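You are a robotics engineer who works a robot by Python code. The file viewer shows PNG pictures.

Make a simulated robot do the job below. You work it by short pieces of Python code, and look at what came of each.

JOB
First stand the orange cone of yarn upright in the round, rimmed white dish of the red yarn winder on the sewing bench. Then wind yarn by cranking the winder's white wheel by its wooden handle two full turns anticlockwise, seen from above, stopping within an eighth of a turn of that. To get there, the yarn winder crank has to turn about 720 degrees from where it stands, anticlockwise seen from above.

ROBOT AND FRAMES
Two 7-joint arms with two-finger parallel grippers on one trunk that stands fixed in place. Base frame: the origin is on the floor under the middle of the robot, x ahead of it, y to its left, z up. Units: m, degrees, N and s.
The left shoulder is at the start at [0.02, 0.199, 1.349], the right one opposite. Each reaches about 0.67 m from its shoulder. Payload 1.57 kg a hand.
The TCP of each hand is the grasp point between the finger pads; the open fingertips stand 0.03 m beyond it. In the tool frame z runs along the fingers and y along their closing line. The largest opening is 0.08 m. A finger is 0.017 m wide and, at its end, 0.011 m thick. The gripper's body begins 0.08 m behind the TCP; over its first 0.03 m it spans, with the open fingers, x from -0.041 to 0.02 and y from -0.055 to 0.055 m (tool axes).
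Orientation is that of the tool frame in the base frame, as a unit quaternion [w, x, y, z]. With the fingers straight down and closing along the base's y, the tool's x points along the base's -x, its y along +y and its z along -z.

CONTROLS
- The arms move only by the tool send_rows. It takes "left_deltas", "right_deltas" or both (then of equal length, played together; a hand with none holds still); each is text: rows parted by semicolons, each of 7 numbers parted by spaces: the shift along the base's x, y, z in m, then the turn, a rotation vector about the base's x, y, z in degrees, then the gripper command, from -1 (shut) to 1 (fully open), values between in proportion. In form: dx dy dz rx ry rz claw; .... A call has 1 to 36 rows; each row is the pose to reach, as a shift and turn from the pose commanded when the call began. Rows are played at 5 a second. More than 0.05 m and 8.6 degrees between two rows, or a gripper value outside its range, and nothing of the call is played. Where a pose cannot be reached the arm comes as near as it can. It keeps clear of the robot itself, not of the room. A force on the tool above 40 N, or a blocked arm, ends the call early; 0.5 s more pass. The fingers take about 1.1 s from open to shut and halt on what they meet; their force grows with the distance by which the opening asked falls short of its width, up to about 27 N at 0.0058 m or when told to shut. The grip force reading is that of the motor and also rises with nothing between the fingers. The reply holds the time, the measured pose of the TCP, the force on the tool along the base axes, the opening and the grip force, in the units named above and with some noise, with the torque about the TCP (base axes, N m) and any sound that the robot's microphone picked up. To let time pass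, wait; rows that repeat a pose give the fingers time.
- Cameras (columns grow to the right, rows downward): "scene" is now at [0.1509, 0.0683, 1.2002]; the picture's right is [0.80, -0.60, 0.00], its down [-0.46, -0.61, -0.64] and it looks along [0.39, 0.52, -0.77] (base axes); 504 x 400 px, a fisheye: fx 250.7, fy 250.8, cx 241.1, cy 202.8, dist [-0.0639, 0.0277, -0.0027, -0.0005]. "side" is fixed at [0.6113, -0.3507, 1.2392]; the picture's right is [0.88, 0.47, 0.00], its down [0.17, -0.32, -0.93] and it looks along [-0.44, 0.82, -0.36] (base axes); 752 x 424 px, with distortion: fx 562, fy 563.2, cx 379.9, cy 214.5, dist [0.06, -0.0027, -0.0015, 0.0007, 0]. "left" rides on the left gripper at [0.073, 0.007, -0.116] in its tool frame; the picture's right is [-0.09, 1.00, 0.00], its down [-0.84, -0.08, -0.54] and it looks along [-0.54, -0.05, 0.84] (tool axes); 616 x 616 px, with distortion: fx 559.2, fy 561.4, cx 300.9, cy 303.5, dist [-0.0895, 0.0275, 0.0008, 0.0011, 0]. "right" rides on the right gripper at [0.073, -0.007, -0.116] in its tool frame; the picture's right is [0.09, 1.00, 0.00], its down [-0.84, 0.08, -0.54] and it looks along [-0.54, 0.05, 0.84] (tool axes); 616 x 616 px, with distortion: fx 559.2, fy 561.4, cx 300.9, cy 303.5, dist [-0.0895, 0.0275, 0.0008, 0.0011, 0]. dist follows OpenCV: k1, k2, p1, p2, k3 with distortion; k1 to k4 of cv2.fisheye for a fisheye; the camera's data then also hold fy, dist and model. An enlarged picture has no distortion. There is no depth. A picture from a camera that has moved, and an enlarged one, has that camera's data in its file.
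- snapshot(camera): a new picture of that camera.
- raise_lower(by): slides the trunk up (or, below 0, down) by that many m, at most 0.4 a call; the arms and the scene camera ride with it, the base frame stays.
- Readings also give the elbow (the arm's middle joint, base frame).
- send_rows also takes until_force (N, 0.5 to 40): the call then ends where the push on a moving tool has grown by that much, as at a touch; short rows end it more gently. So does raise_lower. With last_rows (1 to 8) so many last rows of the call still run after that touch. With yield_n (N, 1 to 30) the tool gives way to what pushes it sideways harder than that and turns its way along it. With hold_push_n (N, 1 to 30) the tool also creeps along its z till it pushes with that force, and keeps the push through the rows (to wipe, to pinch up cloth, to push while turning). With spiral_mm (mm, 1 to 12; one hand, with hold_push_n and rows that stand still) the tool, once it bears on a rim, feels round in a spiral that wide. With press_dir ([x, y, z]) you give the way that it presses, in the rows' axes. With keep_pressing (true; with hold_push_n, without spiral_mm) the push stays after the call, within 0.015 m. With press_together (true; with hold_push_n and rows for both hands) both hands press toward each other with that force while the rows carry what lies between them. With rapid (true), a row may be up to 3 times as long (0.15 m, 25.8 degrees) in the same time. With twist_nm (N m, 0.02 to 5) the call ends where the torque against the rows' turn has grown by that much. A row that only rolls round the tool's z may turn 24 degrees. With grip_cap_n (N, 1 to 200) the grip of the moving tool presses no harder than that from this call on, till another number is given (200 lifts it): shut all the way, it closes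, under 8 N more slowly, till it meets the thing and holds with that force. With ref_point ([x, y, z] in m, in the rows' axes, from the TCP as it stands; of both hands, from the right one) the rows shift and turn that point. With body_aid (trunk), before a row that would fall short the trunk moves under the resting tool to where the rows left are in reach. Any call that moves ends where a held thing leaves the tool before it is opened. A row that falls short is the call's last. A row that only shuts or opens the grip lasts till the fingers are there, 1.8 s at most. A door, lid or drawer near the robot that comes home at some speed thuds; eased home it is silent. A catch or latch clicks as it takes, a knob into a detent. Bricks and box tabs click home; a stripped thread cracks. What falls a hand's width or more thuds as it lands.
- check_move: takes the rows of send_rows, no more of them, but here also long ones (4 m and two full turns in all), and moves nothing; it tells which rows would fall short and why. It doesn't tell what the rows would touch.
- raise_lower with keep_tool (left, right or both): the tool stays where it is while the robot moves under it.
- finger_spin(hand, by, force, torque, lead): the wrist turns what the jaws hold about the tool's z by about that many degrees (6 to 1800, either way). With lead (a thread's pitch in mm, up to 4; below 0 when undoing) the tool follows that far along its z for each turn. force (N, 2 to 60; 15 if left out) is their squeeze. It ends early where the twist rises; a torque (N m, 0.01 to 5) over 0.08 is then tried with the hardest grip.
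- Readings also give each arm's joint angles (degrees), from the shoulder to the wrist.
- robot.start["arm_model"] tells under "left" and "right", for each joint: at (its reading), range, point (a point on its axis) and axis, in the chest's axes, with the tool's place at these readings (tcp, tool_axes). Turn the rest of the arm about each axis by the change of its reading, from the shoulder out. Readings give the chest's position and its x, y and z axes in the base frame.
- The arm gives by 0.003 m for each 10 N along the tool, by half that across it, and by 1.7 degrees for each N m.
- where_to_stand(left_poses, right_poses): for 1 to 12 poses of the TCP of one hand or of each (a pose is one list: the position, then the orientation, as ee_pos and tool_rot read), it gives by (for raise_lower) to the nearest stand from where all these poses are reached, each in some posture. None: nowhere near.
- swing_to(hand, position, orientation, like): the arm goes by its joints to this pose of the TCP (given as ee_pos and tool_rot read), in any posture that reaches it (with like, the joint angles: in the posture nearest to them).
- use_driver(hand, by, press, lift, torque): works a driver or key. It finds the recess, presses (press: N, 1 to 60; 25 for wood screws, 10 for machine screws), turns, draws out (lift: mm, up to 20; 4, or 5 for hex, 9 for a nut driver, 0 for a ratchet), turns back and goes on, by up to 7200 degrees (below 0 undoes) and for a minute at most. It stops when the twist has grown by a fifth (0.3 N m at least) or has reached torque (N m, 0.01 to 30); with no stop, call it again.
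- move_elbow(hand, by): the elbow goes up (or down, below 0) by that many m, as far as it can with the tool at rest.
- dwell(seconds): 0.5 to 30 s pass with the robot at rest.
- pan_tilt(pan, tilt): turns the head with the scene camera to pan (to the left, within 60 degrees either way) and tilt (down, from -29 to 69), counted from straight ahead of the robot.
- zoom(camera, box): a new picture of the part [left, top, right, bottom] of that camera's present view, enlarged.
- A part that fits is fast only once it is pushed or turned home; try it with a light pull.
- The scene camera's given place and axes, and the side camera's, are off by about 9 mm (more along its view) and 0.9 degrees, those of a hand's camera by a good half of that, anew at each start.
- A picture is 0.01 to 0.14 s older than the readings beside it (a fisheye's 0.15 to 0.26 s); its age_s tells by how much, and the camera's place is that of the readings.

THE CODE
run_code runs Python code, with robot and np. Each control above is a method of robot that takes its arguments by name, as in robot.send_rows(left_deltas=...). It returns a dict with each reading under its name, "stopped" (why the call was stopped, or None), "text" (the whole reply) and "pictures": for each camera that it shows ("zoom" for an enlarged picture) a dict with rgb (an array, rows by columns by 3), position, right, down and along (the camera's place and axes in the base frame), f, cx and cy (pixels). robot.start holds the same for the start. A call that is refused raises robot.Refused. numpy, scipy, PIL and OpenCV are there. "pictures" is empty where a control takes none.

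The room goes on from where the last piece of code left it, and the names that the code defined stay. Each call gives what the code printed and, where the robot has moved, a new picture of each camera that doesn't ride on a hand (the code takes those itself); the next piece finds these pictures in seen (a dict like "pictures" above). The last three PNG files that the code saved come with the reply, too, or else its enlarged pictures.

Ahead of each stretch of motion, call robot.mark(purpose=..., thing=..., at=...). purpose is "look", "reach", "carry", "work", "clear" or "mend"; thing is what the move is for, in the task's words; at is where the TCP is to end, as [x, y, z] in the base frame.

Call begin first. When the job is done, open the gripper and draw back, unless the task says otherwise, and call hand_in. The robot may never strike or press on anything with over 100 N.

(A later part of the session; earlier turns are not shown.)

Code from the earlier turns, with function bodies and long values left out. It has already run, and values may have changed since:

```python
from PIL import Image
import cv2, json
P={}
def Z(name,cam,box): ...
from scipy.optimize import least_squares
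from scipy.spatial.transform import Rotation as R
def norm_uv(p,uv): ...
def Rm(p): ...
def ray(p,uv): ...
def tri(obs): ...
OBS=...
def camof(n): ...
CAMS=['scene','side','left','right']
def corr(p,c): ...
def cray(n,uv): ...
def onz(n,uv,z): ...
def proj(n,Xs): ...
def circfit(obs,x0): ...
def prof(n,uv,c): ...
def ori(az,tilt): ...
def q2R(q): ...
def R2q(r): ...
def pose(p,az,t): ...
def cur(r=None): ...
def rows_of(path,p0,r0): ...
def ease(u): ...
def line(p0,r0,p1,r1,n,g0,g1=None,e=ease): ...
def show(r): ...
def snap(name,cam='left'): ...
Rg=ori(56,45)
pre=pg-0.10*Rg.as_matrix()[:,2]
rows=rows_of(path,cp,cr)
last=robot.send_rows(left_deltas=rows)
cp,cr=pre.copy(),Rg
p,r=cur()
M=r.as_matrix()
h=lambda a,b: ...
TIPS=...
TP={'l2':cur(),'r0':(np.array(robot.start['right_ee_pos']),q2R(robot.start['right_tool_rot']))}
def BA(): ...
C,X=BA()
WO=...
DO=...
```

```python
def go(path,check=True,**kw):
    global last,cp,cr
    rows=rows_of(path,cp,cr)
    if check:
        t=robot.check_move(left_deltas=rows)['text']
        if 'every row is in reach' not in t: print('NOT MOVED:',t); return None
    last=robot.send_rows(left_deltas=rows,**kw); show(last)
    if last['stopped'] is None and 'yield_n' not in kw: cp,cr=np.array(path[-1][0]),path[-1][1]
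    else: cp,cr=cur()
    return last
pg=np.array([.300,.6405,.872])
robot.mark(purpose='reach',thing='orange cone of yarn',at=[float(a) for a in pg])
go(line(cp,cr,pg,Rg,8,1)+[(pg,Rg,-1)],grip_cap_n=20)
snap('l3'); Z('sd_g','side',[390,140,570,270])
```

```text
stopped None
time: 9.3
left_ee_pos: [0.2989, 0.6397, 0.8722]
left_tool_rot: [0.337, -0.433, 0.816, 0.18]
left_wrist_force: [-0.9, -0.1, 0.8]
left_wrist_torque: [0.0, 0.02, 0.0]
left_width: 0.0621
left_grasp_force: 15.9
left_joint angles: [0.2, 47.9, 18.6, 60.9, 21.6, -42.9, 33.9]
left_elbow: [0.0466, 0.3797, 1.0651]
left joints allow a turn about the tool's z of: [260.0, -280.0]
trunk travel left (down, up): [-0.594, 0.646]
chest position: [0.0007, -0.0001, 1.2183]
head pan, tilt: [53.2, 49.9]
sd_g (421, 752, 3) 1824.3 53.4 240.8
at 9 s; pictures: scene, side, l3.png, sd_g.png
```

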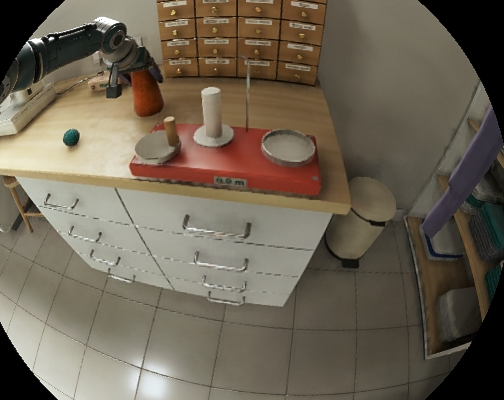

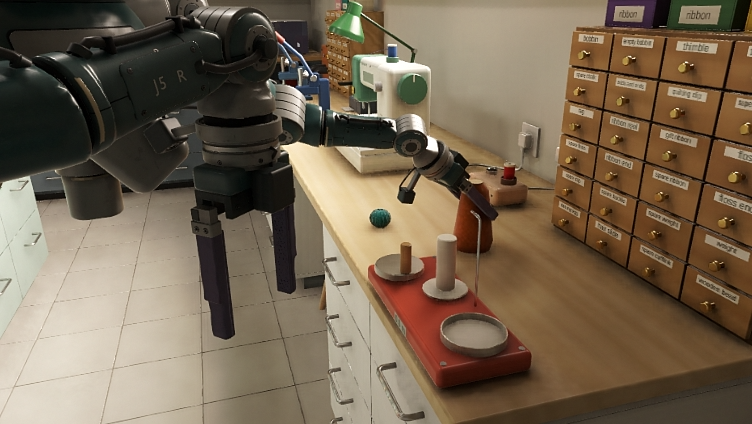

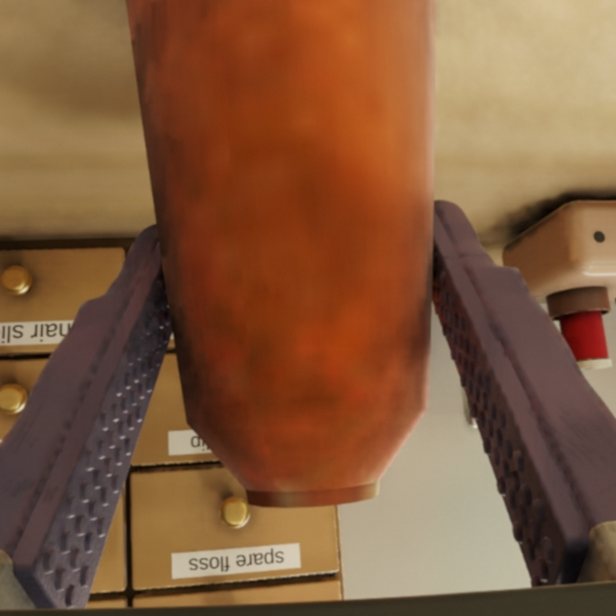

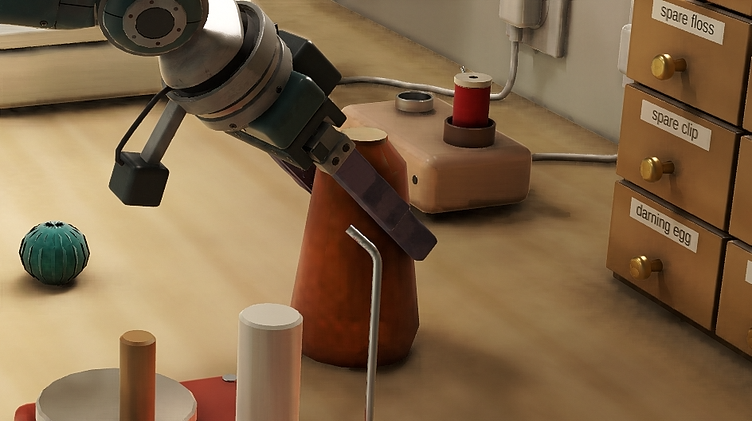

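```python
from scipy.interpolate import BSpline
def bsp(ctrl,n,e=ease):
    ctrl=np.array(ctrl,float); k=min(3,len(ctrl)-1); t=np.r_[[0]*k,np.linspace(0,1,len(ctrl)-k+1),[1]*k]
    q=BSpline(t,ctrl,k)(np.linspace(0,1,600)); s_=np.r_[0,np.cumsum(np.linalg.norm(np.diff(q,axis=0),axis=1))]; s_/=s_[-1]
    u=np.array([e(i/n) for i in range(1,n+1)]); return np.array([np.interp(u,s_,q[:,j]) for j in range(3)]).T,u
dish=np.array([.4206,.2881])
pts,u=bsp([pg,[.300,.6405,.95],[.31,.60,1.06],[.35,.47,1.10],[.40,.33,1.10],[.4206,.2881,1.085],[.4206,.2881,1.02],[.4206,.2881,.935]],28)
path=[(q,ori(56-36*ease(np.clip((a-.06)/.72,0,1)),45),-1) for q,a in zip(pts,u)]
print([(round(min(np.linalg.norm(q[:2]-X[k][:2]) for k in('rodb','rodt'))-.039,3),round(q[2]-.095-.962,3)) for q in pts[10:]])
robot.mark(purpose='carry',thing='orange cone of yarn',at=[.4206,.2881,.905])
go(path)
snap('l4'); Z('sd_h','side',[390,210,570,380]); Z('sc_h','scene',[225,60,355,190])
```

```text
[(np.float64(0.158), np.float64(0.008)), (np.float64(0.128), np.float64(0.022)), (np.float64(0.095), np.float64(0.031)), (np.float64(0.06), np.float64(0.037)), (np.float64(0.025), np.float64(0.041)), (np.float64(-0.009), np.float64(0.042)), (np.float64(-0.033), np.float64(0.042)), (np.float64(-0.005), np.float64(0.039)), (np.float64(0.024), np.float64(0.031)), (np.float64(0.04), np.float64(0.007)), (np.float64(0.044), np.float64(-0.02)), (np.float64(0.045), np.float64(-0.045)), (np.float64(0.045), np.float64(-0.067)), (np.float64(0.045), np.float64(-0.086)), (np.float64(0.045), np.float64(-0.101)), (np.float64(0.045), np.float64(-0.112)), (np.float64(0.045), np.float64(-0.12)), (np.float64(0.045), np.float64(-0.122))]
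stopped None
time: 15.3
left_ee_pos: [0.4206, 0.288, 0.9343]
left_tool_rot: [0.376, -0.161, 0.91, 0.064]
left_wrist_force: [0.4, 1.0, -2.1]
left_wrist_torque: [-0.02, 0.01, 0.0]
left_width: 0.0621
left_grasp_force: 16.0
left_joint angles: [21.6, 49.0, -36.6, 113.3, 12.4, -75.8, 64.1]
left_elbow: [0.1036, 0.3685, 1.0698]
left joints allow a turn about the tool's z of: [290.0, -170.0]
trunk travel left (down, up): [-0.594, 0.646]
chest position: [0.0004, -0.0005, 1.2185]
head pan, tilt: [53.3, 49.9]
sd_h (421, 752, 3) 1398.2 128.7 11.1
sc_h (504, 504, 3) 745.8 63.2 542.2
at 15 s; pictures: scene, side, l4.png, sd_h.png, sc_h.png
```

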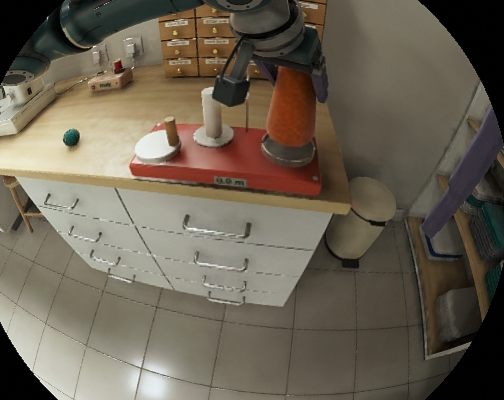

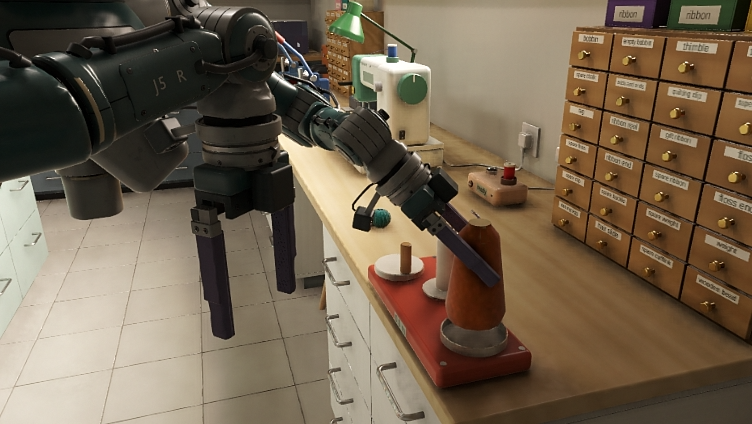

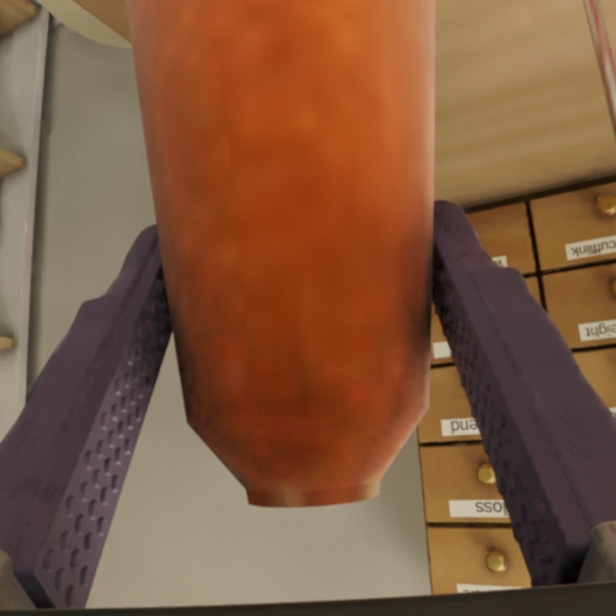

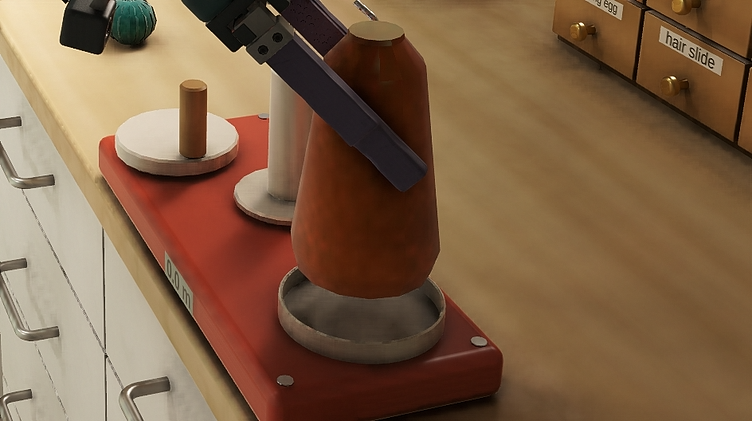

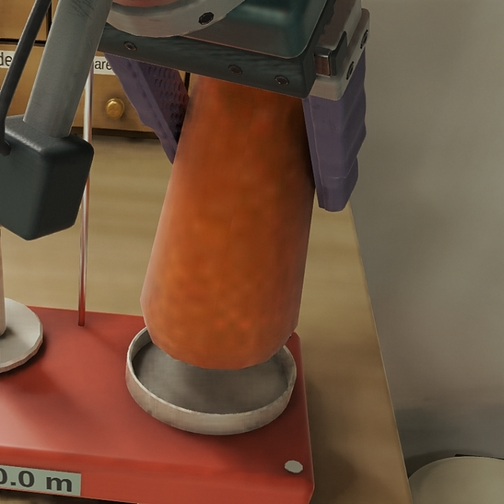

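```python
dc=np.array([.4206,.2881,.82])
for n,l in [('sd_h',[(291,232),(440.5,245),(277,296),(446,305),(349,30),(403.5,32)]),('sc_h',[(140,300),(300.5,315),(126,360),(297,372)])]:
    for uv in l: print(n,uv,prof(n,uv,dc))
```

```text
sd_h (291, 232) (np.float64(0.0396), np.float64(0.8572))
sd_h (440.5, 245) (np.float64(0.0394), np.float64(0.8578))
sd_h (277, 296) (np.float64(0.0456), np.float64(0.817))
sd_h (446, 305) (np.float64(0.045), np.float64(0.822))
sd_h (349, 30) (np.float64(0.015), np.float64(0.9754))
sd_h (403.5, 32) (np.float64(0.0121), np.float64(0.9762))
sc_h (140, 300) (np.float64(0.0406), np.float64(0.8524))
sc_h (300.5, 315) (np.float64(0.0383), np.float64(0.8563))
sc_h (126, 360) (np.float64(0.045), np.float64(0.8159))
sc_h (297, 372) (np.float64(0.0446), np.float64(0.8247))
at 15 s; pictures: none, as the robot has not moved
```

```python
tgt=np.array([.4211,.2873,.899])
go(line(cp,cr,tgt,cr,10,-1,e=lambda u:1-(1-u)**1.4),until_force=3.5)
Z('sd_i','side',[390,210,570,380]); Z('sc_i','scene',[225,60,355,190]);
```

```text
stopped stopped in row 9 (left hand): the force on the tool changed by as much as was asked; the commanded pose now lies on the row's line, as far along as the tool got
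time: 17.6
left_ee_pos: [0.4202, 0.2881, 0.9066]
left_tool_rot: [0.376, -0.161, 0.91, 0.064]
left_wrist_force: [-1.1, 0.6, 0.7]
left_wrist_torque: [0.04, 0.03, -0.03]
left_width: 0.0621
left_grasp_force: 16.1
left_joint angles: [19.3, 46.9, -37.9, 108.7, 8.5, -71.0, 65.2]
left_elbow: [0.0984, 0.3612, 1.0599]
left joints allow a turn about the tool's z of: [300.0, -170.0]
trunk travel left (down, up): [-0.594, 0.646]
chest position: [0.0005, -0.0005, 1.2184]
head pan, tilt: [53.2, 49.9]
stopped in row 9 (left hand): the force on the tool changed by as much as was asked; the commanded pose now lies on the row's line, as far along as the tool got
sd_i (421, 752, 3) 1398.2 128.7 11.1
sc_i (504, 504, 3) 745.8 63.2 542.2
at 18 s; pictures: scene, side, sd_i.png, sc_i.png
```

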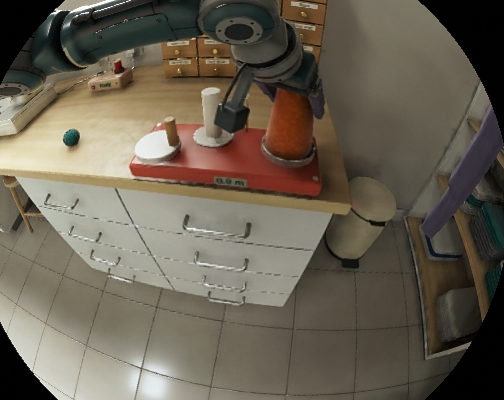

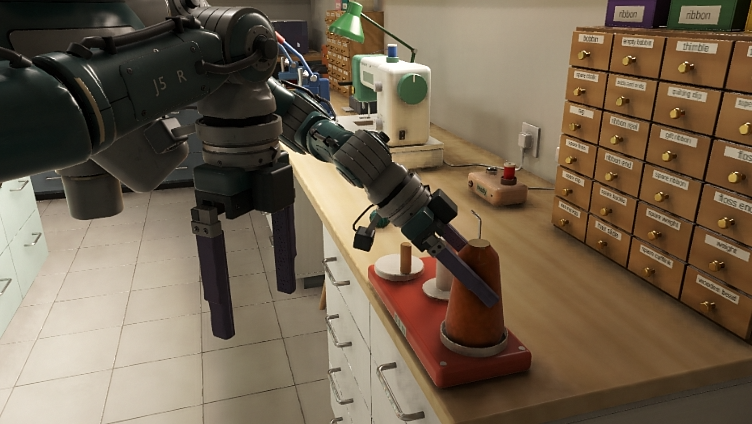

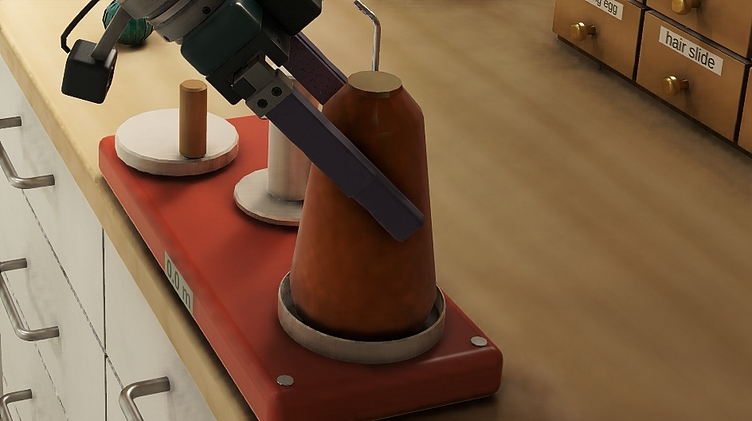

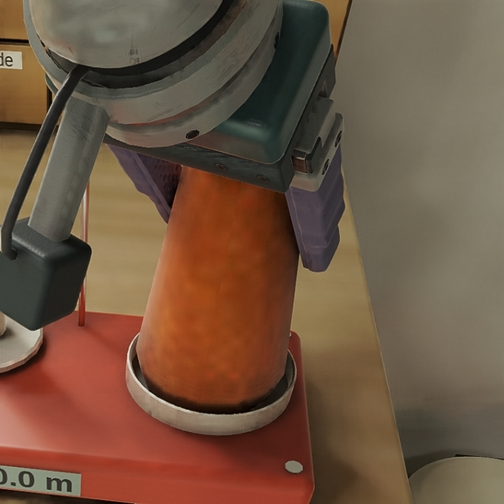

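```python
hd=np.array([.2672,.3987]); AZ=35
p0=cp.copy()
pts,u=bsp([p0,[.392,.278,.95],[.345,.265,.99],[.285,.32,.99],[hd[0],.392,.975],[hd[0],hd[1],.922]],22)
full=[(q,ori(20+(AZ-20)*ease(np.clip((a-.35)/.6,0,1)),45*(1-ease(np.clip(a/.85,0,1))*.5-.5*np.clip(a/.85,0,1))),1-0.9*np.clip((a-.4)/.45,0,1)) for q,a in zip(pts,u)]
for q,r_,g in full:
    w=.02*(g+1); f=np.array([q+r_.apply([x,s_*(w+t),z]) for x in(-.009,.009) for s_ in(-1,1) for t in (0,.015) for z in np.linspace(-.08,.03,12)])
    def dseg(c,top,rad): return np.min(np.hypot(np.maximum(np.linalg.norm(f[:,:2]-c[:2],axis=1)-rad,0),np.maximum(f[:,2]-top,0)))
    print(q.round(3),round(dseg(X['rodt'],.962,.003),3),round(dseg(X['spindle'],.902,.015),3),round(dseg(dc,.948,np.interp(f[:,2],[.83,.932,.948],[.039,.0255,.015])),3))
print(robot.check_move(left_deltas=rows_of(full,cp,cr))['text'])
```

```text
[0.419 0.288 0.908] 0.03 0.057 0.009
[0.416 0.287 0.912] 0.03 0.057 0.009
[0.412 0.285 0.919] 0.029 0.058 0.009
[0.406 0.283 0.927] 0.029 0.058 0.01
[0.398 0.281 0.937] 0.029 0.058 0.012
[0.388 0.278 0.949] 0.028 0.056 0.013
[0.376 0.276 0.96 ] 0.028 0.057 0.022
[0.362 0.275 0.971] 0.034 0.06 0.033
[0.346 0.278 0.98 ] 0.043 0.064 0.044
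[0.329 0.285 0.986] 0.056 0.068 0.055
[0.313 0.298 0.988] 0.069 0.069 0.065
[0.3   0.313 0.988] 0.08 0.07 0.073
[0.29  0.33  0.986] 0.085 0.07 0.083
[0.282 0.347 0.983] 0.082 0.07 0.095
[0.276 0.363 0.978] 0.08 0.064 0.108
[0.272 0.376 0.969] 0.08 0.054 0.114
[0.269 0.386 0.958] 0.081 0.044 0.117
[0.268 0.392 0.947] 0.082 0.036 0.12
[0.267 0.396 0.937] 0.083 0.033 0.121
[0.267 0.398 0.929] 0.083 0.032 0.121
[0.267 0.398 0.924] 0.083 0.032 0.121
[0.267 0.399 0.922] 0.083 0.032 0.12
every row is in reach
at 18 s; pictures: scene, side
```

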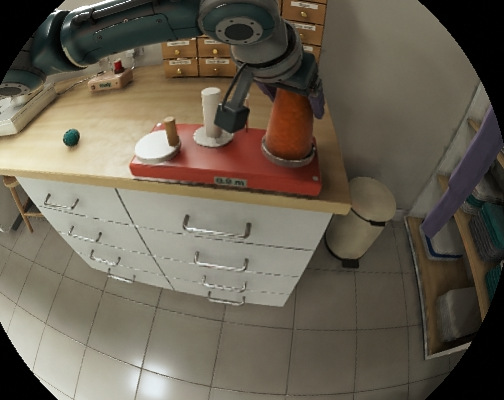

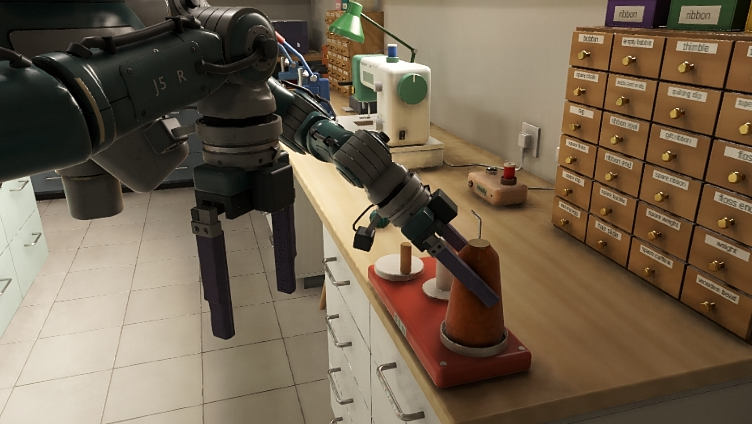

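```python
robot.mark(purpose='clear',thing='orange cone of yarn',at=[float(a) for a in cp])
go([(cp,cr,1)],check=False)
if last['left_width']>.077:
    robot.mark(purpose='reach',thing='wooden handle of the yarn winder crank',at=[float(hd[0]),float(hd[1]),.862])
    go(full)
snap('l5'); Z('sd_j','side',[350,200,530,320]); Z('sc_j','scene',[115,60,235,180]);
```

```text
stopped None
time: 18.4
left_ee_pos: [0.4202, 0.2881, 0.9066]
left_tool_rot: [0.376, -0.161, 0.91, 0.064]
left_wrist_force: [-1.3, 0.0, 0.7]
left_mean force: [0.06, 0.09, 0.22]
left_wrist_torque: [0.04, 0.0, 0.02]
left_width: 0.0801
left_grasp_force: 0.0
left_joint angles: [19.3, 46.8, -37.9, 108.7, 8.5, -71.0, 65.2]
left_elbow: [0.0984, 0.3612, 1.0599]
left joints allow a turn about the tool's z of: [300.0, -170.0]
trunk travel left (down, up): [-0.594, 0.646]
chest position: [0.0005, -0.0005, 1.2185]
head pan, tilt: [53.3, 49.9]
stopped None
time: 23.0
left_ee_pos: [0.2682, 0.3974, 0.9214]
left_tool_rot: [-0.002, -0.298, 0.954, 0.002]
left_wrist_force: [0.3, 0.4, -0.1]
left_wrist_torque: [-0.02, -0.02, -0.02]
left_width: 0.0442
left_grasp_force: 0.0
left_joint angles: [4.5, 76.5, -13.2, 102.4, 74.8, -85.0, 49.9]
left_elbow: [0.0499, 0.4283, 1.1582]
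left joints allow a turn about the tool's z of: [220.0, -140.0]
trunk travel left (down, up): [-0.594, 0.646]
chest position: [0.0001, -0.0001, 1.2184]
head pan, tilt: [53.3, 49.9]
sd_j (421, 752, 3) 1976.7 165.8 50.6
sc_j (504, 504, 3) 770.4 514.9 574.3
at 23 s; pictures: scene, side, l5.png, sd_j.png, sc_j.png
```

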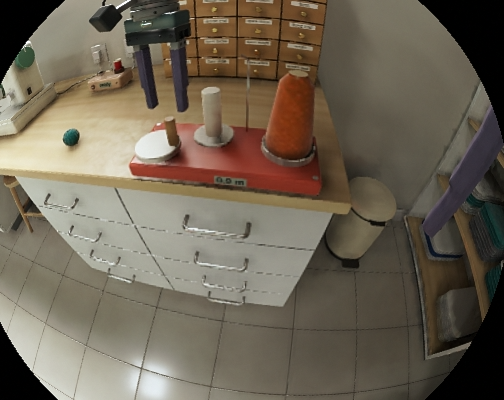

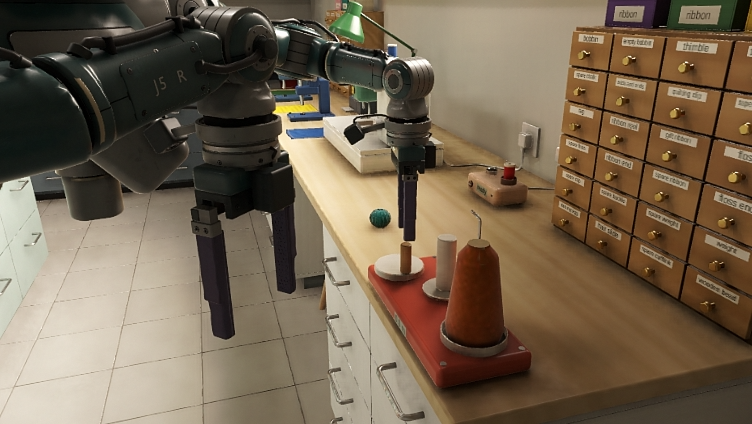

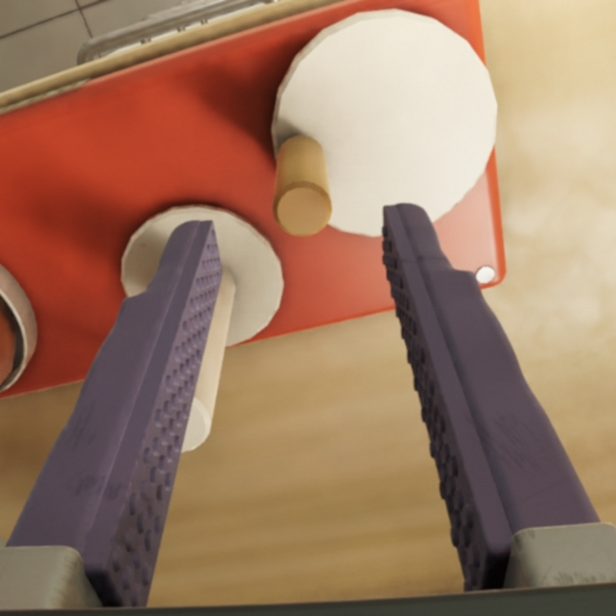

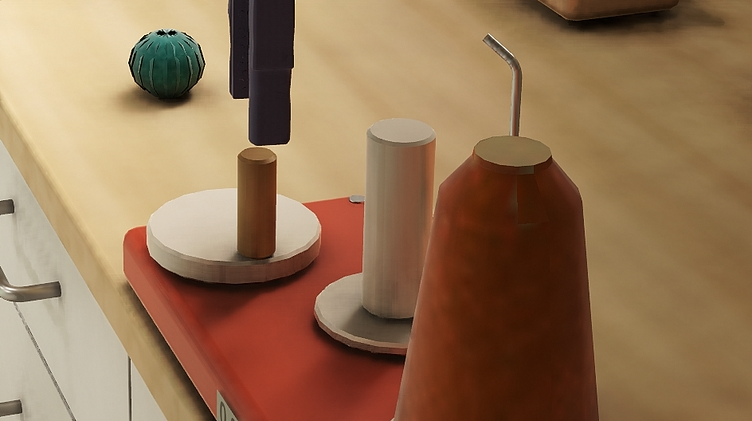

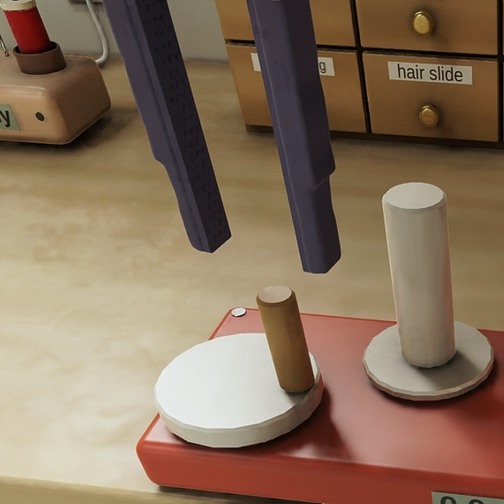

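```python
OBS['handle']+=[('l5',(303.5,212))]; OBS['A']+=[('l5',(485,274))]
C,X=BA()
WO['l5']=[(275,125),(303,50),(395,10),(462,38),(497,115),(485,168),(450,208),(370,234),(345,231)]
wf,e=circfit(WO,[.24,.42,.835,.045]); print('wheel',wf,e)
def c2(n,z):
    q=np.array([onz(n,uv,z)[:2] for uv in WO[n]]); s=least_squares(lambda x:np.linalg.norm(q-x[:2],axis=1)-x[2],[.245,.42,.04]); return s.x.round(4)
for n in WO: print(n,c2(n,wf[2]))
d=X['handle'][:2]-wf[:2]; print('r',np.linalg.norm(d),np.degrees(np.arctan2(d[1],d[0])))
print(onz('l5',(303.5,212),X['handle'][2]))
p,r=cur()
for n in('sd_j','sc_j'): print(n,proj(n,[p+r.apply([x,y,.03]) for y in(-.033,-.022,.022,.033) for x in (.0085,-.0085)]).round(0).tolist())
pz=Z('l5z','left',[260,0,520,260])
im=pz['rgb'].copy(); a=np.linspace(0,2*np.pi,60)
for c_,rad,z in [(wf[:2],wf[3],wf[2]),(X['handle'][:2],.009,X['handle'][2]-.002),(X['handle'][:2],.009,wf[2]+.003)]:
    for uv in proj('l5z',np.c_[c_[0]+rad*np.cos(a),c_[1]+rad*np.sin(a),a*0+z]): cv2.circle(im,tuple(int(round(v)) for v in uv),1,(0,0,255),-1)
Image.fromarray(im).save('l5z.png')
```

```text
cost 23.171836774963175 [0.00778242 0.04031978 0.02980121]
scene [ 3.6 -1.8 11.8] [-0.26  0.44 -0.23]
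side [-0.5  2.5 -0.8] [0.27 0.34 0.23]
left [-2.6 -1.  13.2] [0.15 0.78 0.21]
right [-2.9  3.  -0.6] [ 0.15  0.06 -0.39]
handle [0.2675 0.3987 0.8721] [0.7 0.7 1.3]
spindle [0.3398 0.3891 0.9016] [0.8 0.7 1.2]
A [0.2768 0.5005 0.8093] [0.8 1.2 1.5]
B [0.4065 0.2134 0.8093] [1.1 0.8 1.7]
C [0.485  0.2918 0.8094] [1.3 0.9 1.6]
rodb [0.3968 0.3688 0.8081] [1.  0.9 1.5]
cone [0.3001 0.6408 0.9133] [1.1 1.7 1.1]
rodt [0.3821 0.3673 0.9586] [0.9 0.7 1.2]
wheel [0.245  0.4214 0.8214 0.0414] 0.002
sc_a [0.2457 0.4221 0.0411]
sd_a [0.2448 0.4211 0.0416]
l_a [0.2442 0.4214 0.0423]
l5 [0.2443 0.4213 0.0414]
r 0.03198930306571353 -45.22360653888905
[0.26802341 0.39876314 0.87206223]
sd_j [[251.0, 146.0], [290.0, 144.0], [247.0, 136.0], [285.0, 134.0], [232.0, 98.0], [268.0, 96.0], [228.0, 89.0], [264.0, 87.0]]
sc_j [[326.0, 275.0], [344.0, 256.0], [303.0, 271.0], [321.0, 252.0], [212.0, 253.0], [233.0, 235.0], [191.0, 249.0], [212.0, 231.0]]
l5z (616, 616, 3) 1272.9 97.4 714.7
at 23 s; pictures: l5z.png
```

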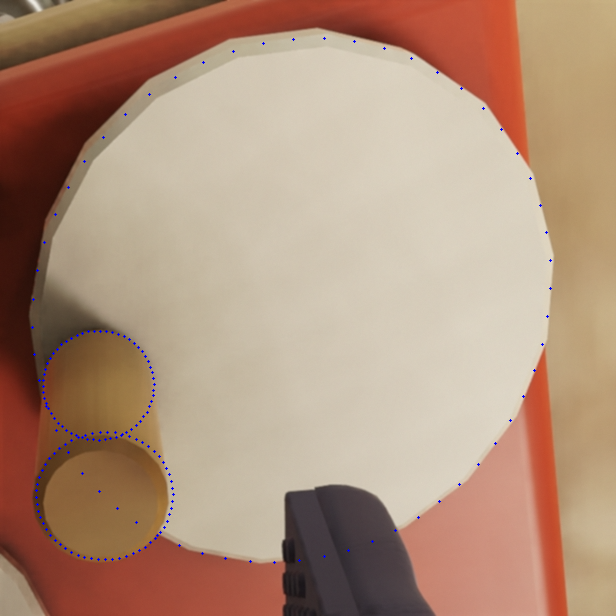

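```python
wc=np.array([.2450,.4214]); RAD=.032; A0=-45.1; ZH=.863; Rc=ori(AZ,0)
def hp(a): a=np.radians(A0+a); return np.array([wc[0]+RAD*np.cos(a),wc[1]+RAD*np.sin(a),ZH])
robot.mark(purpose='reach',thing='wooden handle of the yarn winder crank',at=[float(a) for a in hp(0)])
go(line(cp,cr,hp(0),Rc,7,.1,-.1)+[(hp(0),Rc,-1)],grip_cap_n=15)
snap('l6'); Z('sd_k','side',[350,200,530,320]); Z('sc_k','scene',[115,80,255,200]);
print(robot.check_move(left_deltas=rows_of([(hp(a),Rc,-1) for a in range(12,361,12)],cp,cr))['text'])
```

```text
stopped None
time: 26.1
left_ee_pos: [0.2672, 0.3979, 0.8625]
left_tool_rot: [0.001, -0.298, 0.954, 0.001]
left_wrist_force: [-1.9, 0.1, -0.6]
left_wrist_torque: [0.0, 0.02, 0.02]
left_width: 0.0178
left_grasp_force: 12.8
left_joint angles: [4.5, 68.2, -18.6, 95.1, 66.6, -79.2, 46.4]
left_elbow: [0.0528, 0.4186, 1.1248]
left joints allow a turn about the tool's z of: [220.0, -220.0]
trunk travel left (down, up): [-0.594, 0.646]
chest position: [-0.0003, 0.0002, 1.2184]
head pan, tilt: [53.3, 49.9]
sd_k (421, 752, 3) 1976.7 165.8 50.6
sc_k (504, 504, 3) 728.8 458.8 479.3
every row is in reach
at 26 s; pictures: scene, side, l6.png, sd_k.png, sc_k.png
```

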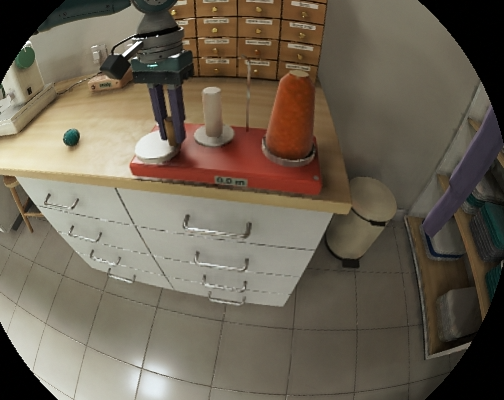

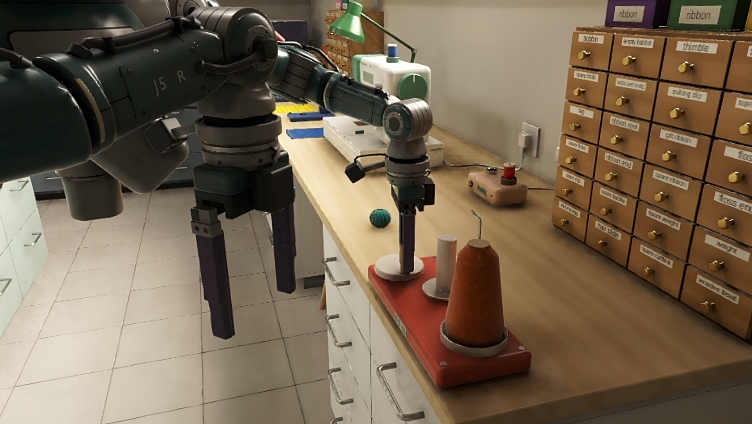

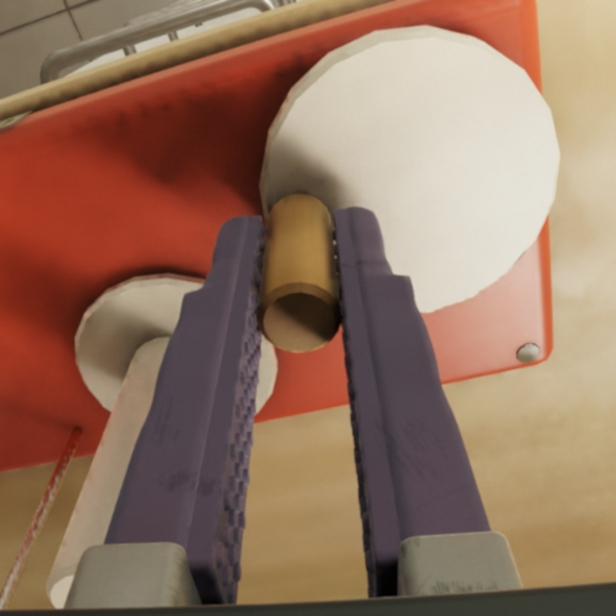

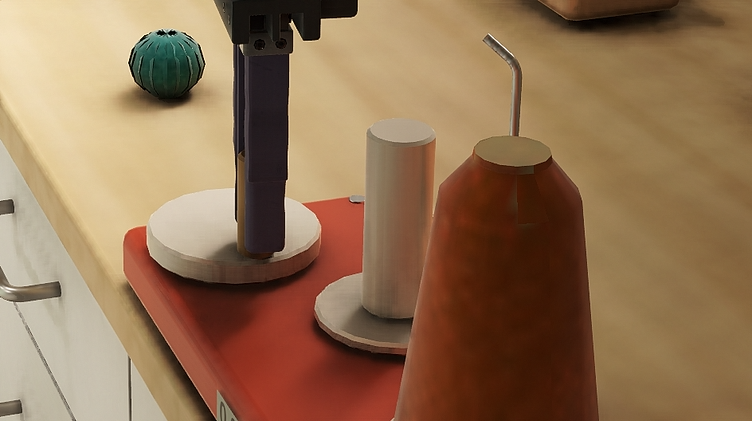

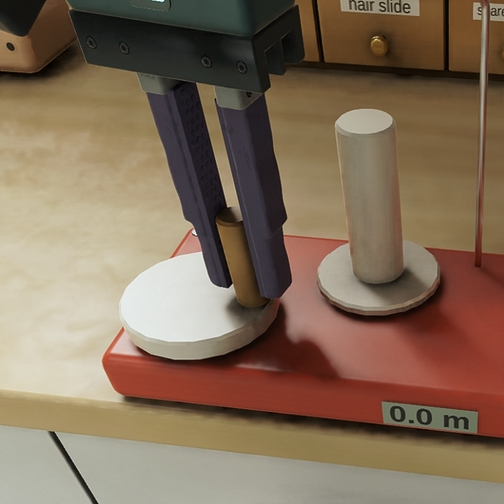

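```python
p,r=cur(); print('handle in tool',r.inv().apply(onz('l6',(301,321),.8721)-p))
robot.mark(purpose='work',thing='wooden handle of the yarn winder crank',at=[float(a) for a in hp(720)])
go([(hp(a),Rc,-1) for a in [5,14]+list(range(24,121,12))],check=False)
snap('l7'); Z('sd_k','side',[350,200,530,320]); Z('sc_k','scene',[115,80,255,200]); print(hp(120))
```

```text
handle in tool [-0.00076134 -0.00023187 -0.00959843]
stopped None
time: 28.9
left_ee_pos: [0.2559, 0.451, 0.8646]
left_tool_rot: [0.002, -0.301, 0.954, 0.001]
left_wrist_force: [3.2, -1.0, -0.4]
left_wrist_torque: [-0.07, -0.1, 0.1]
left_width: 0.0178
left_grasp_force: 15.6
left_joint angles: [0.0, 72.5, -14.9, 85.3, 73.0, -74.2, 35.0]
left_elbow: [0.0487, 0.4227, 1.1399]
left joints allow a turn about the tool's z of: [200.0, -230.0]
trunk travel left (down, up): [-0.594, 0.646]
chest position: [0.0005, -0.0004, 1.2184]
head pan, tilt: [53.2, 49.9]
sd_k (421, 752, 3) 1976.7 165.8 50.6
sc_k (504, 504, 3) 728.8 458.8 479.3
[0.25333614 0.45229512 0.863     ]
at 29 s; pictures: scene, side, l7.png, sd_k.png, sc_k.png
```

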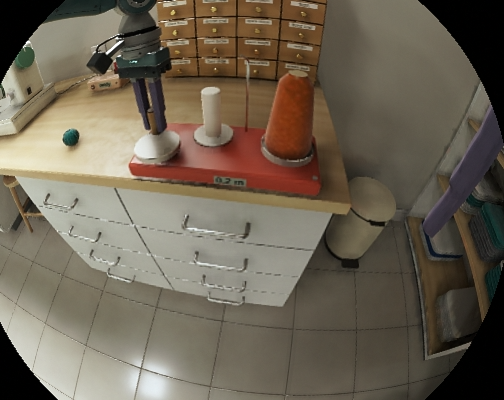

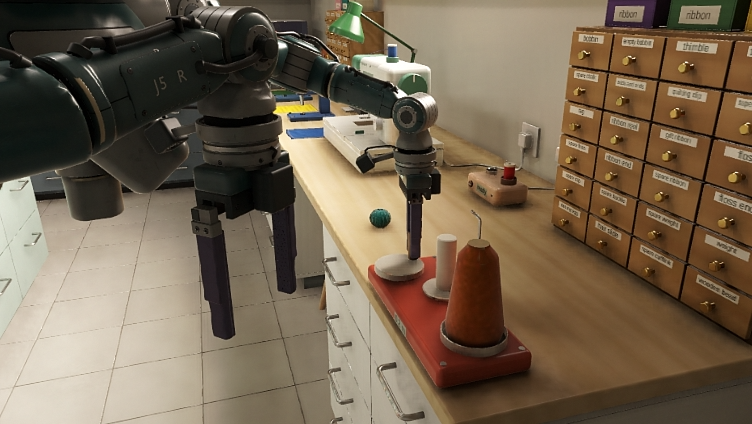

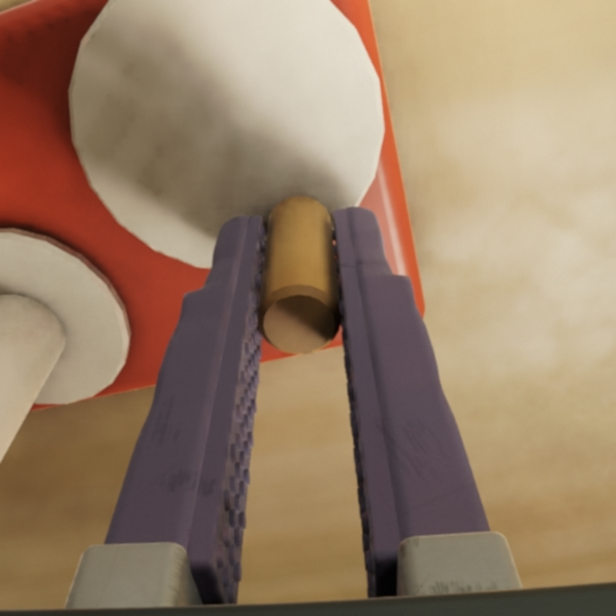

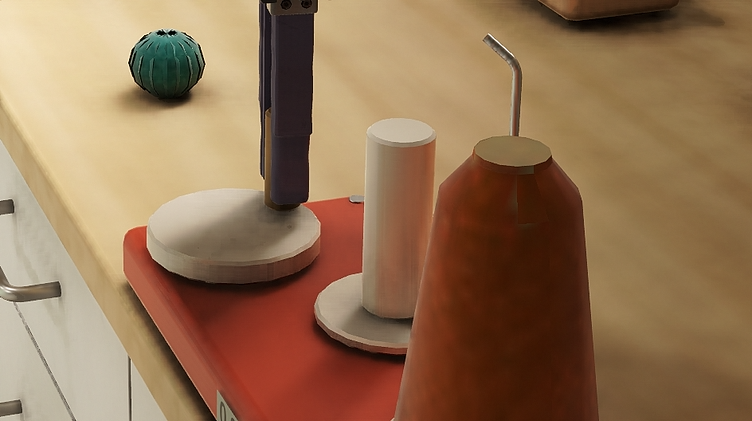

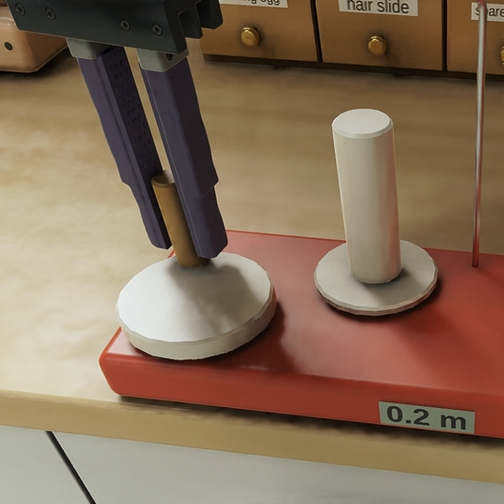

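```python
go([(hp(a),Rc,-1) for a in range(132,421,12)],check=False)
snap('l8'); Z('sd_k','side',[350,200,530,320]); Z('sc_k','scene',[115,80,255,200]); print(hp(420))
```

```text
stopped stopped in row 12 (left hand): the force on the tool passed its limit at 45 N (the readings are from after the stop); the commanded pose is now the measured one
time: 32.8
left_ee_pos: [0.1976, 0.4104, 0.8602]
left_tool_rot: [-0.015, -0.31, 0.951, 0.01]
left_wrist_force: [-5.3, -0.7, -1.6]
left_wrist_torque: [0.06, -0.18, 0.03]
left_width: 0.0081
left_grasp_force: 1.7
left_joint angles: [-28.4, 98.6, -17.2, 106.5, 83.9, -45.8, 56.1]
left_elbow: [0.0577, 0.4381, 1.2336]
left joints allow a turn about the tool's z of: [170.0, -110.0]
trunk travel left (down, up): [-0.594, 0.646]
chest position: [-0.0007, -0.0006, 1.2189]
head pan, tilt: [53.2, 49.9]
stops so far: 1, the hardest at 45 N
stopped in row 12 (left hand): the force on the tool passed its limit at 45 N (the readings are from after the stop); the commanded pose is now the measured one
sd_k (421, 752, 3) 1976.7 165.8 50.6
sc_k (504, 504, 3) 728.8 458.8 479.3
[0.27592403 0.42962825 0.863     ]
at 33 s; hardest force stop 45 N; pictures: scene, side, l8.png, sd_k.png, sc_k.png
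```

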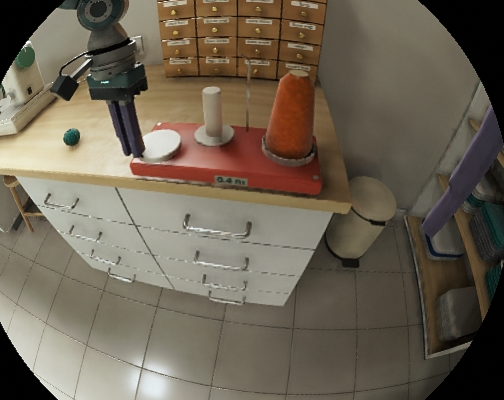

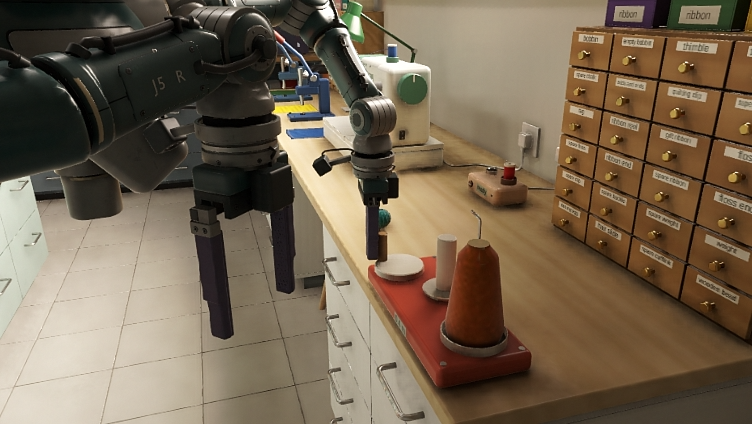

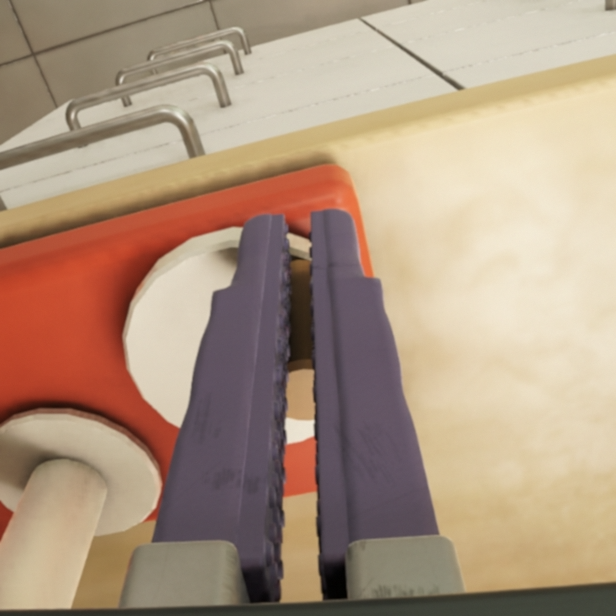

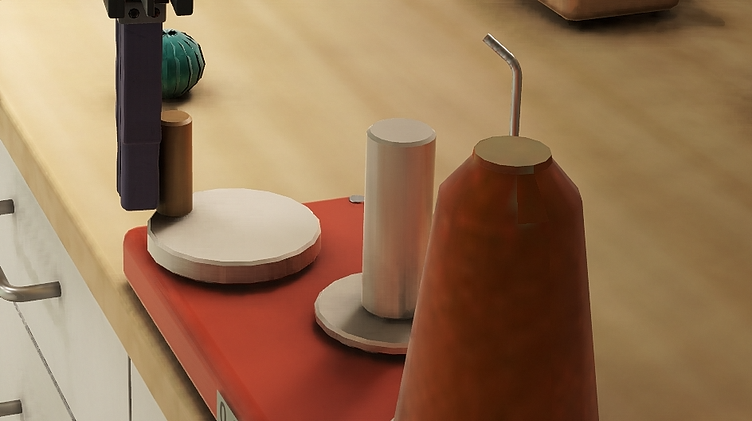

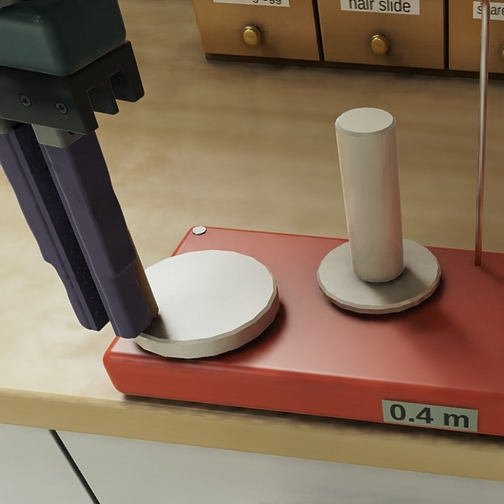

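```python
print({k:v for k,v in last.items() if k not in('pictures','text')})
am=robot.start['arm_model']['left']
def fk(q,ch=np.array([0,0,1.2184])):
    T=np.eye(4); pts=[]
    for i in range(7):
        a=np.array(am['axis'][i]);pt=np.array(am['point'][i]); pts.append((T@np.r_[pt,1])[:3]+ch)
        Ri=R.from_rotvec(a/np.linalg.norm(a)*np.radians(q[i]-am['at'][i])).as_matrix(); Ti=np.eye(4);Ti[:3,:3]=Ri;Ti[:3,3]=pt-Ri@pt; T=T@Ti
    return (T@np.r_[am['tcp'],1])[:3]+ch,R.from_matrix(T[:3,:3]@np.array(am['tool_axes']).T),pts
def jac(q):
    p,r,_=fk(q);J=np.zeros((6,7))
    for i in range(7):
        d=np.array(q,float);d[i]+=.01;p2,r2,_=fk(d);J[:,i]=np.r_[p2-p,(r2*r.inv()).as_rotvec()]/np.radians(.01)
    return J
def ik(q,pt,rt):
    q=np.array(q,float)
    for _ in range(8):
        p,r,_=fk(q); q+=np.degrees(np.linalg.pinv(jac(q))@np.r_[pt-p,(rt*r.inv()).as_rotvec()])
    return q
q=np.array([4.5, 68.2, -18.6, 95.1, 66.6, -79.2, 46.4]); print(fk(q)[0])
for a in range(0,121,12): q=ik(q,hp(a),Rc)
print('pinv at 120',q.round(1))
q=np.array([0.0, 72.5, -14.9, 85.3, 73.0, -74.2, 35.0]); Q={}
for a in range(132,421,12):
    q=ik(q,hp(a),Rc); Q[a]=q
    if a%24==0: print(a,q.round(1),fk(q)[2][3].round(3),np.linalg.svd(jac(q))[1][-1].round(3))
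qn=np.array(last['left_joint angles']); print(fk(qn)[0])
qe=ik(qn,hp(264),Rc); print(qe.round(1))
for t in np.linspace(0,1,6): print(t,fk(Q[252]*(1-t)+qe*t)[0].round(4))
Z('sd_m','side',[360,220,440,285]); print(robot.check_move(left_deltas='0 0 0.001 0 0 0 0'))
```

```text
{'stopped': 'stopped in row 12 (left hand): the force on the tool passed its limit at 45 N (the readings are from after the stop); the commanded pose is now the measured one', 'time': 32.8, 'left_ee_pos': [0.1976, 0.4104, 0.8602], 'left_tool_rot': [-0.015, -0.31, 0.951, 0.01], 'left_wrist_force': [-5.3, -0.7, -1.6], 'left_wrist_torque': [0.06, -0.18, 0.03], 'left_width': 0.0081, 'left_grasp_force': 1.7, 'left_joint angles': [-28.4, 98.6, -17.2, 106.5, 83.9, -45.8, 56.1], 'left_elbow': [0.0577, 0.4381, 1.2336], 'right_ee_pos': [0.2949, 0.0053, 0.9946], 'right_tool_rot': [-0.001, 0.0, 1.0, -0.001], 'right_wrist_force': [0.0, -0.5, 0.7], 'right_wrist_torque': [-0.02, 0.04, 0.0], 'right_width': 0.0802, 'right_grasp_force': 0.0, 'right_joint angles': [76.6, 8.6, -78.5, 97.3, 77.8, -100.8, 86.2], 'right_elbow': [0.2552, -0.2091, 1.1692], "left joints allow a turn about the tool's z of": [170.0, -110.0], 'trunk travel left (down, up)': [-0.594, 0.646], 'chest position': [-0.0007, -0.0006, 1.2189], 'chest axes': [[1.0, 0.0, -0.0012], [0.0, 1.0, -0.0005], [0.0012, 0.0005, 1.0]], 'head pan, tilt': [53.2, 49.9], 'stops so far': '1, the hardest at 45 N', 'stopped in row 12 (left hand)': 'the force on the tool passed its limit at 45 N (the readings are from after the stop); the commanded pose is now the measured one'}
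[0.26788032 0.39796435 0.86257847]
pinv at 120 [ -1.3  73.2 -14.5  85.4  73.8 -73.6  34.7]
144 [ -9.7  77.5 -11.5  88.5  77.4 -68.8  36.1] [0.036 0.431 1.158] 0.05
168 [-20.7  83.6  -8.   92.8  81.7 -61.7  39.1] [0.034 0.436 1.181] 0.03
192 [-32.7  95.9  -9.2  97.3  90.1 -47.7  43.6] [0.053 0.437 1.222] 0.022
216 [-31.   98.7 -13.8 101.4  89.  -44.4  48.3] [0.057 0.436 1.231] 0.034
240 [-32.7  98.2 -11.2 104.4  85.5 -45.6  52.9] [0.057 0.436 1.229] 0.03
264 [-42.9  95.3   2.6 105.8  81.6 -50.1  56. ] [0.055 0.437 1.218] 0.019
288 [-52.8 101.8   9.  105.3  84.8 -45.4  59. ] [0.078 0.432 1.23 ] 0.047
312 [-58.2 106.5  12.7 103.1  88.6 -42.8  59.1] [0.096 0.427 1.235] 0.064
336 [-62.2 109.8  15.8  99.4  93.2 -41.6  56.6] [0.109 0.422 1.237] 0.071
360 [-65.2 111.7  18.4  95.   97.8 -41.5  52.3] [0.118 0.418 1.236] 0.072
384 [-67.6 112.3  20.5  90.5 101.9 -42.   47.2] [0.121 0.417 1.234] 0.07
408 [-69.1 111.8  21.9  86.7 104.9 -42.7  42.2] [0.12  0.417 1.231] 0.067
[0.20000887 0.41096305 0.86047576]
[-28.7  85.4  -3.5 105.8  75.8 -60.4  53.5]
0.0 [0.2165 0.4069 0.863 ]
0.2 [0.2169 0.4059 0.863 ]
0.4 [0.2175 0.4048 0.8629]
0.6000000000000001 [0.2182 0.4037 0.8629]
0.8 [0.2191 0.4025 0.8629]
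1.0 [0.2201 0.4013 0.863 ]
sd_m (421, 752, 3) 3644.1 245.8 -35.6
{'stopped': None, 'text': 'every row is in reach', 'every row is in reach': '', 'pictures': {}}
at 33 s; pictures: scene, side, sd_m.png
```

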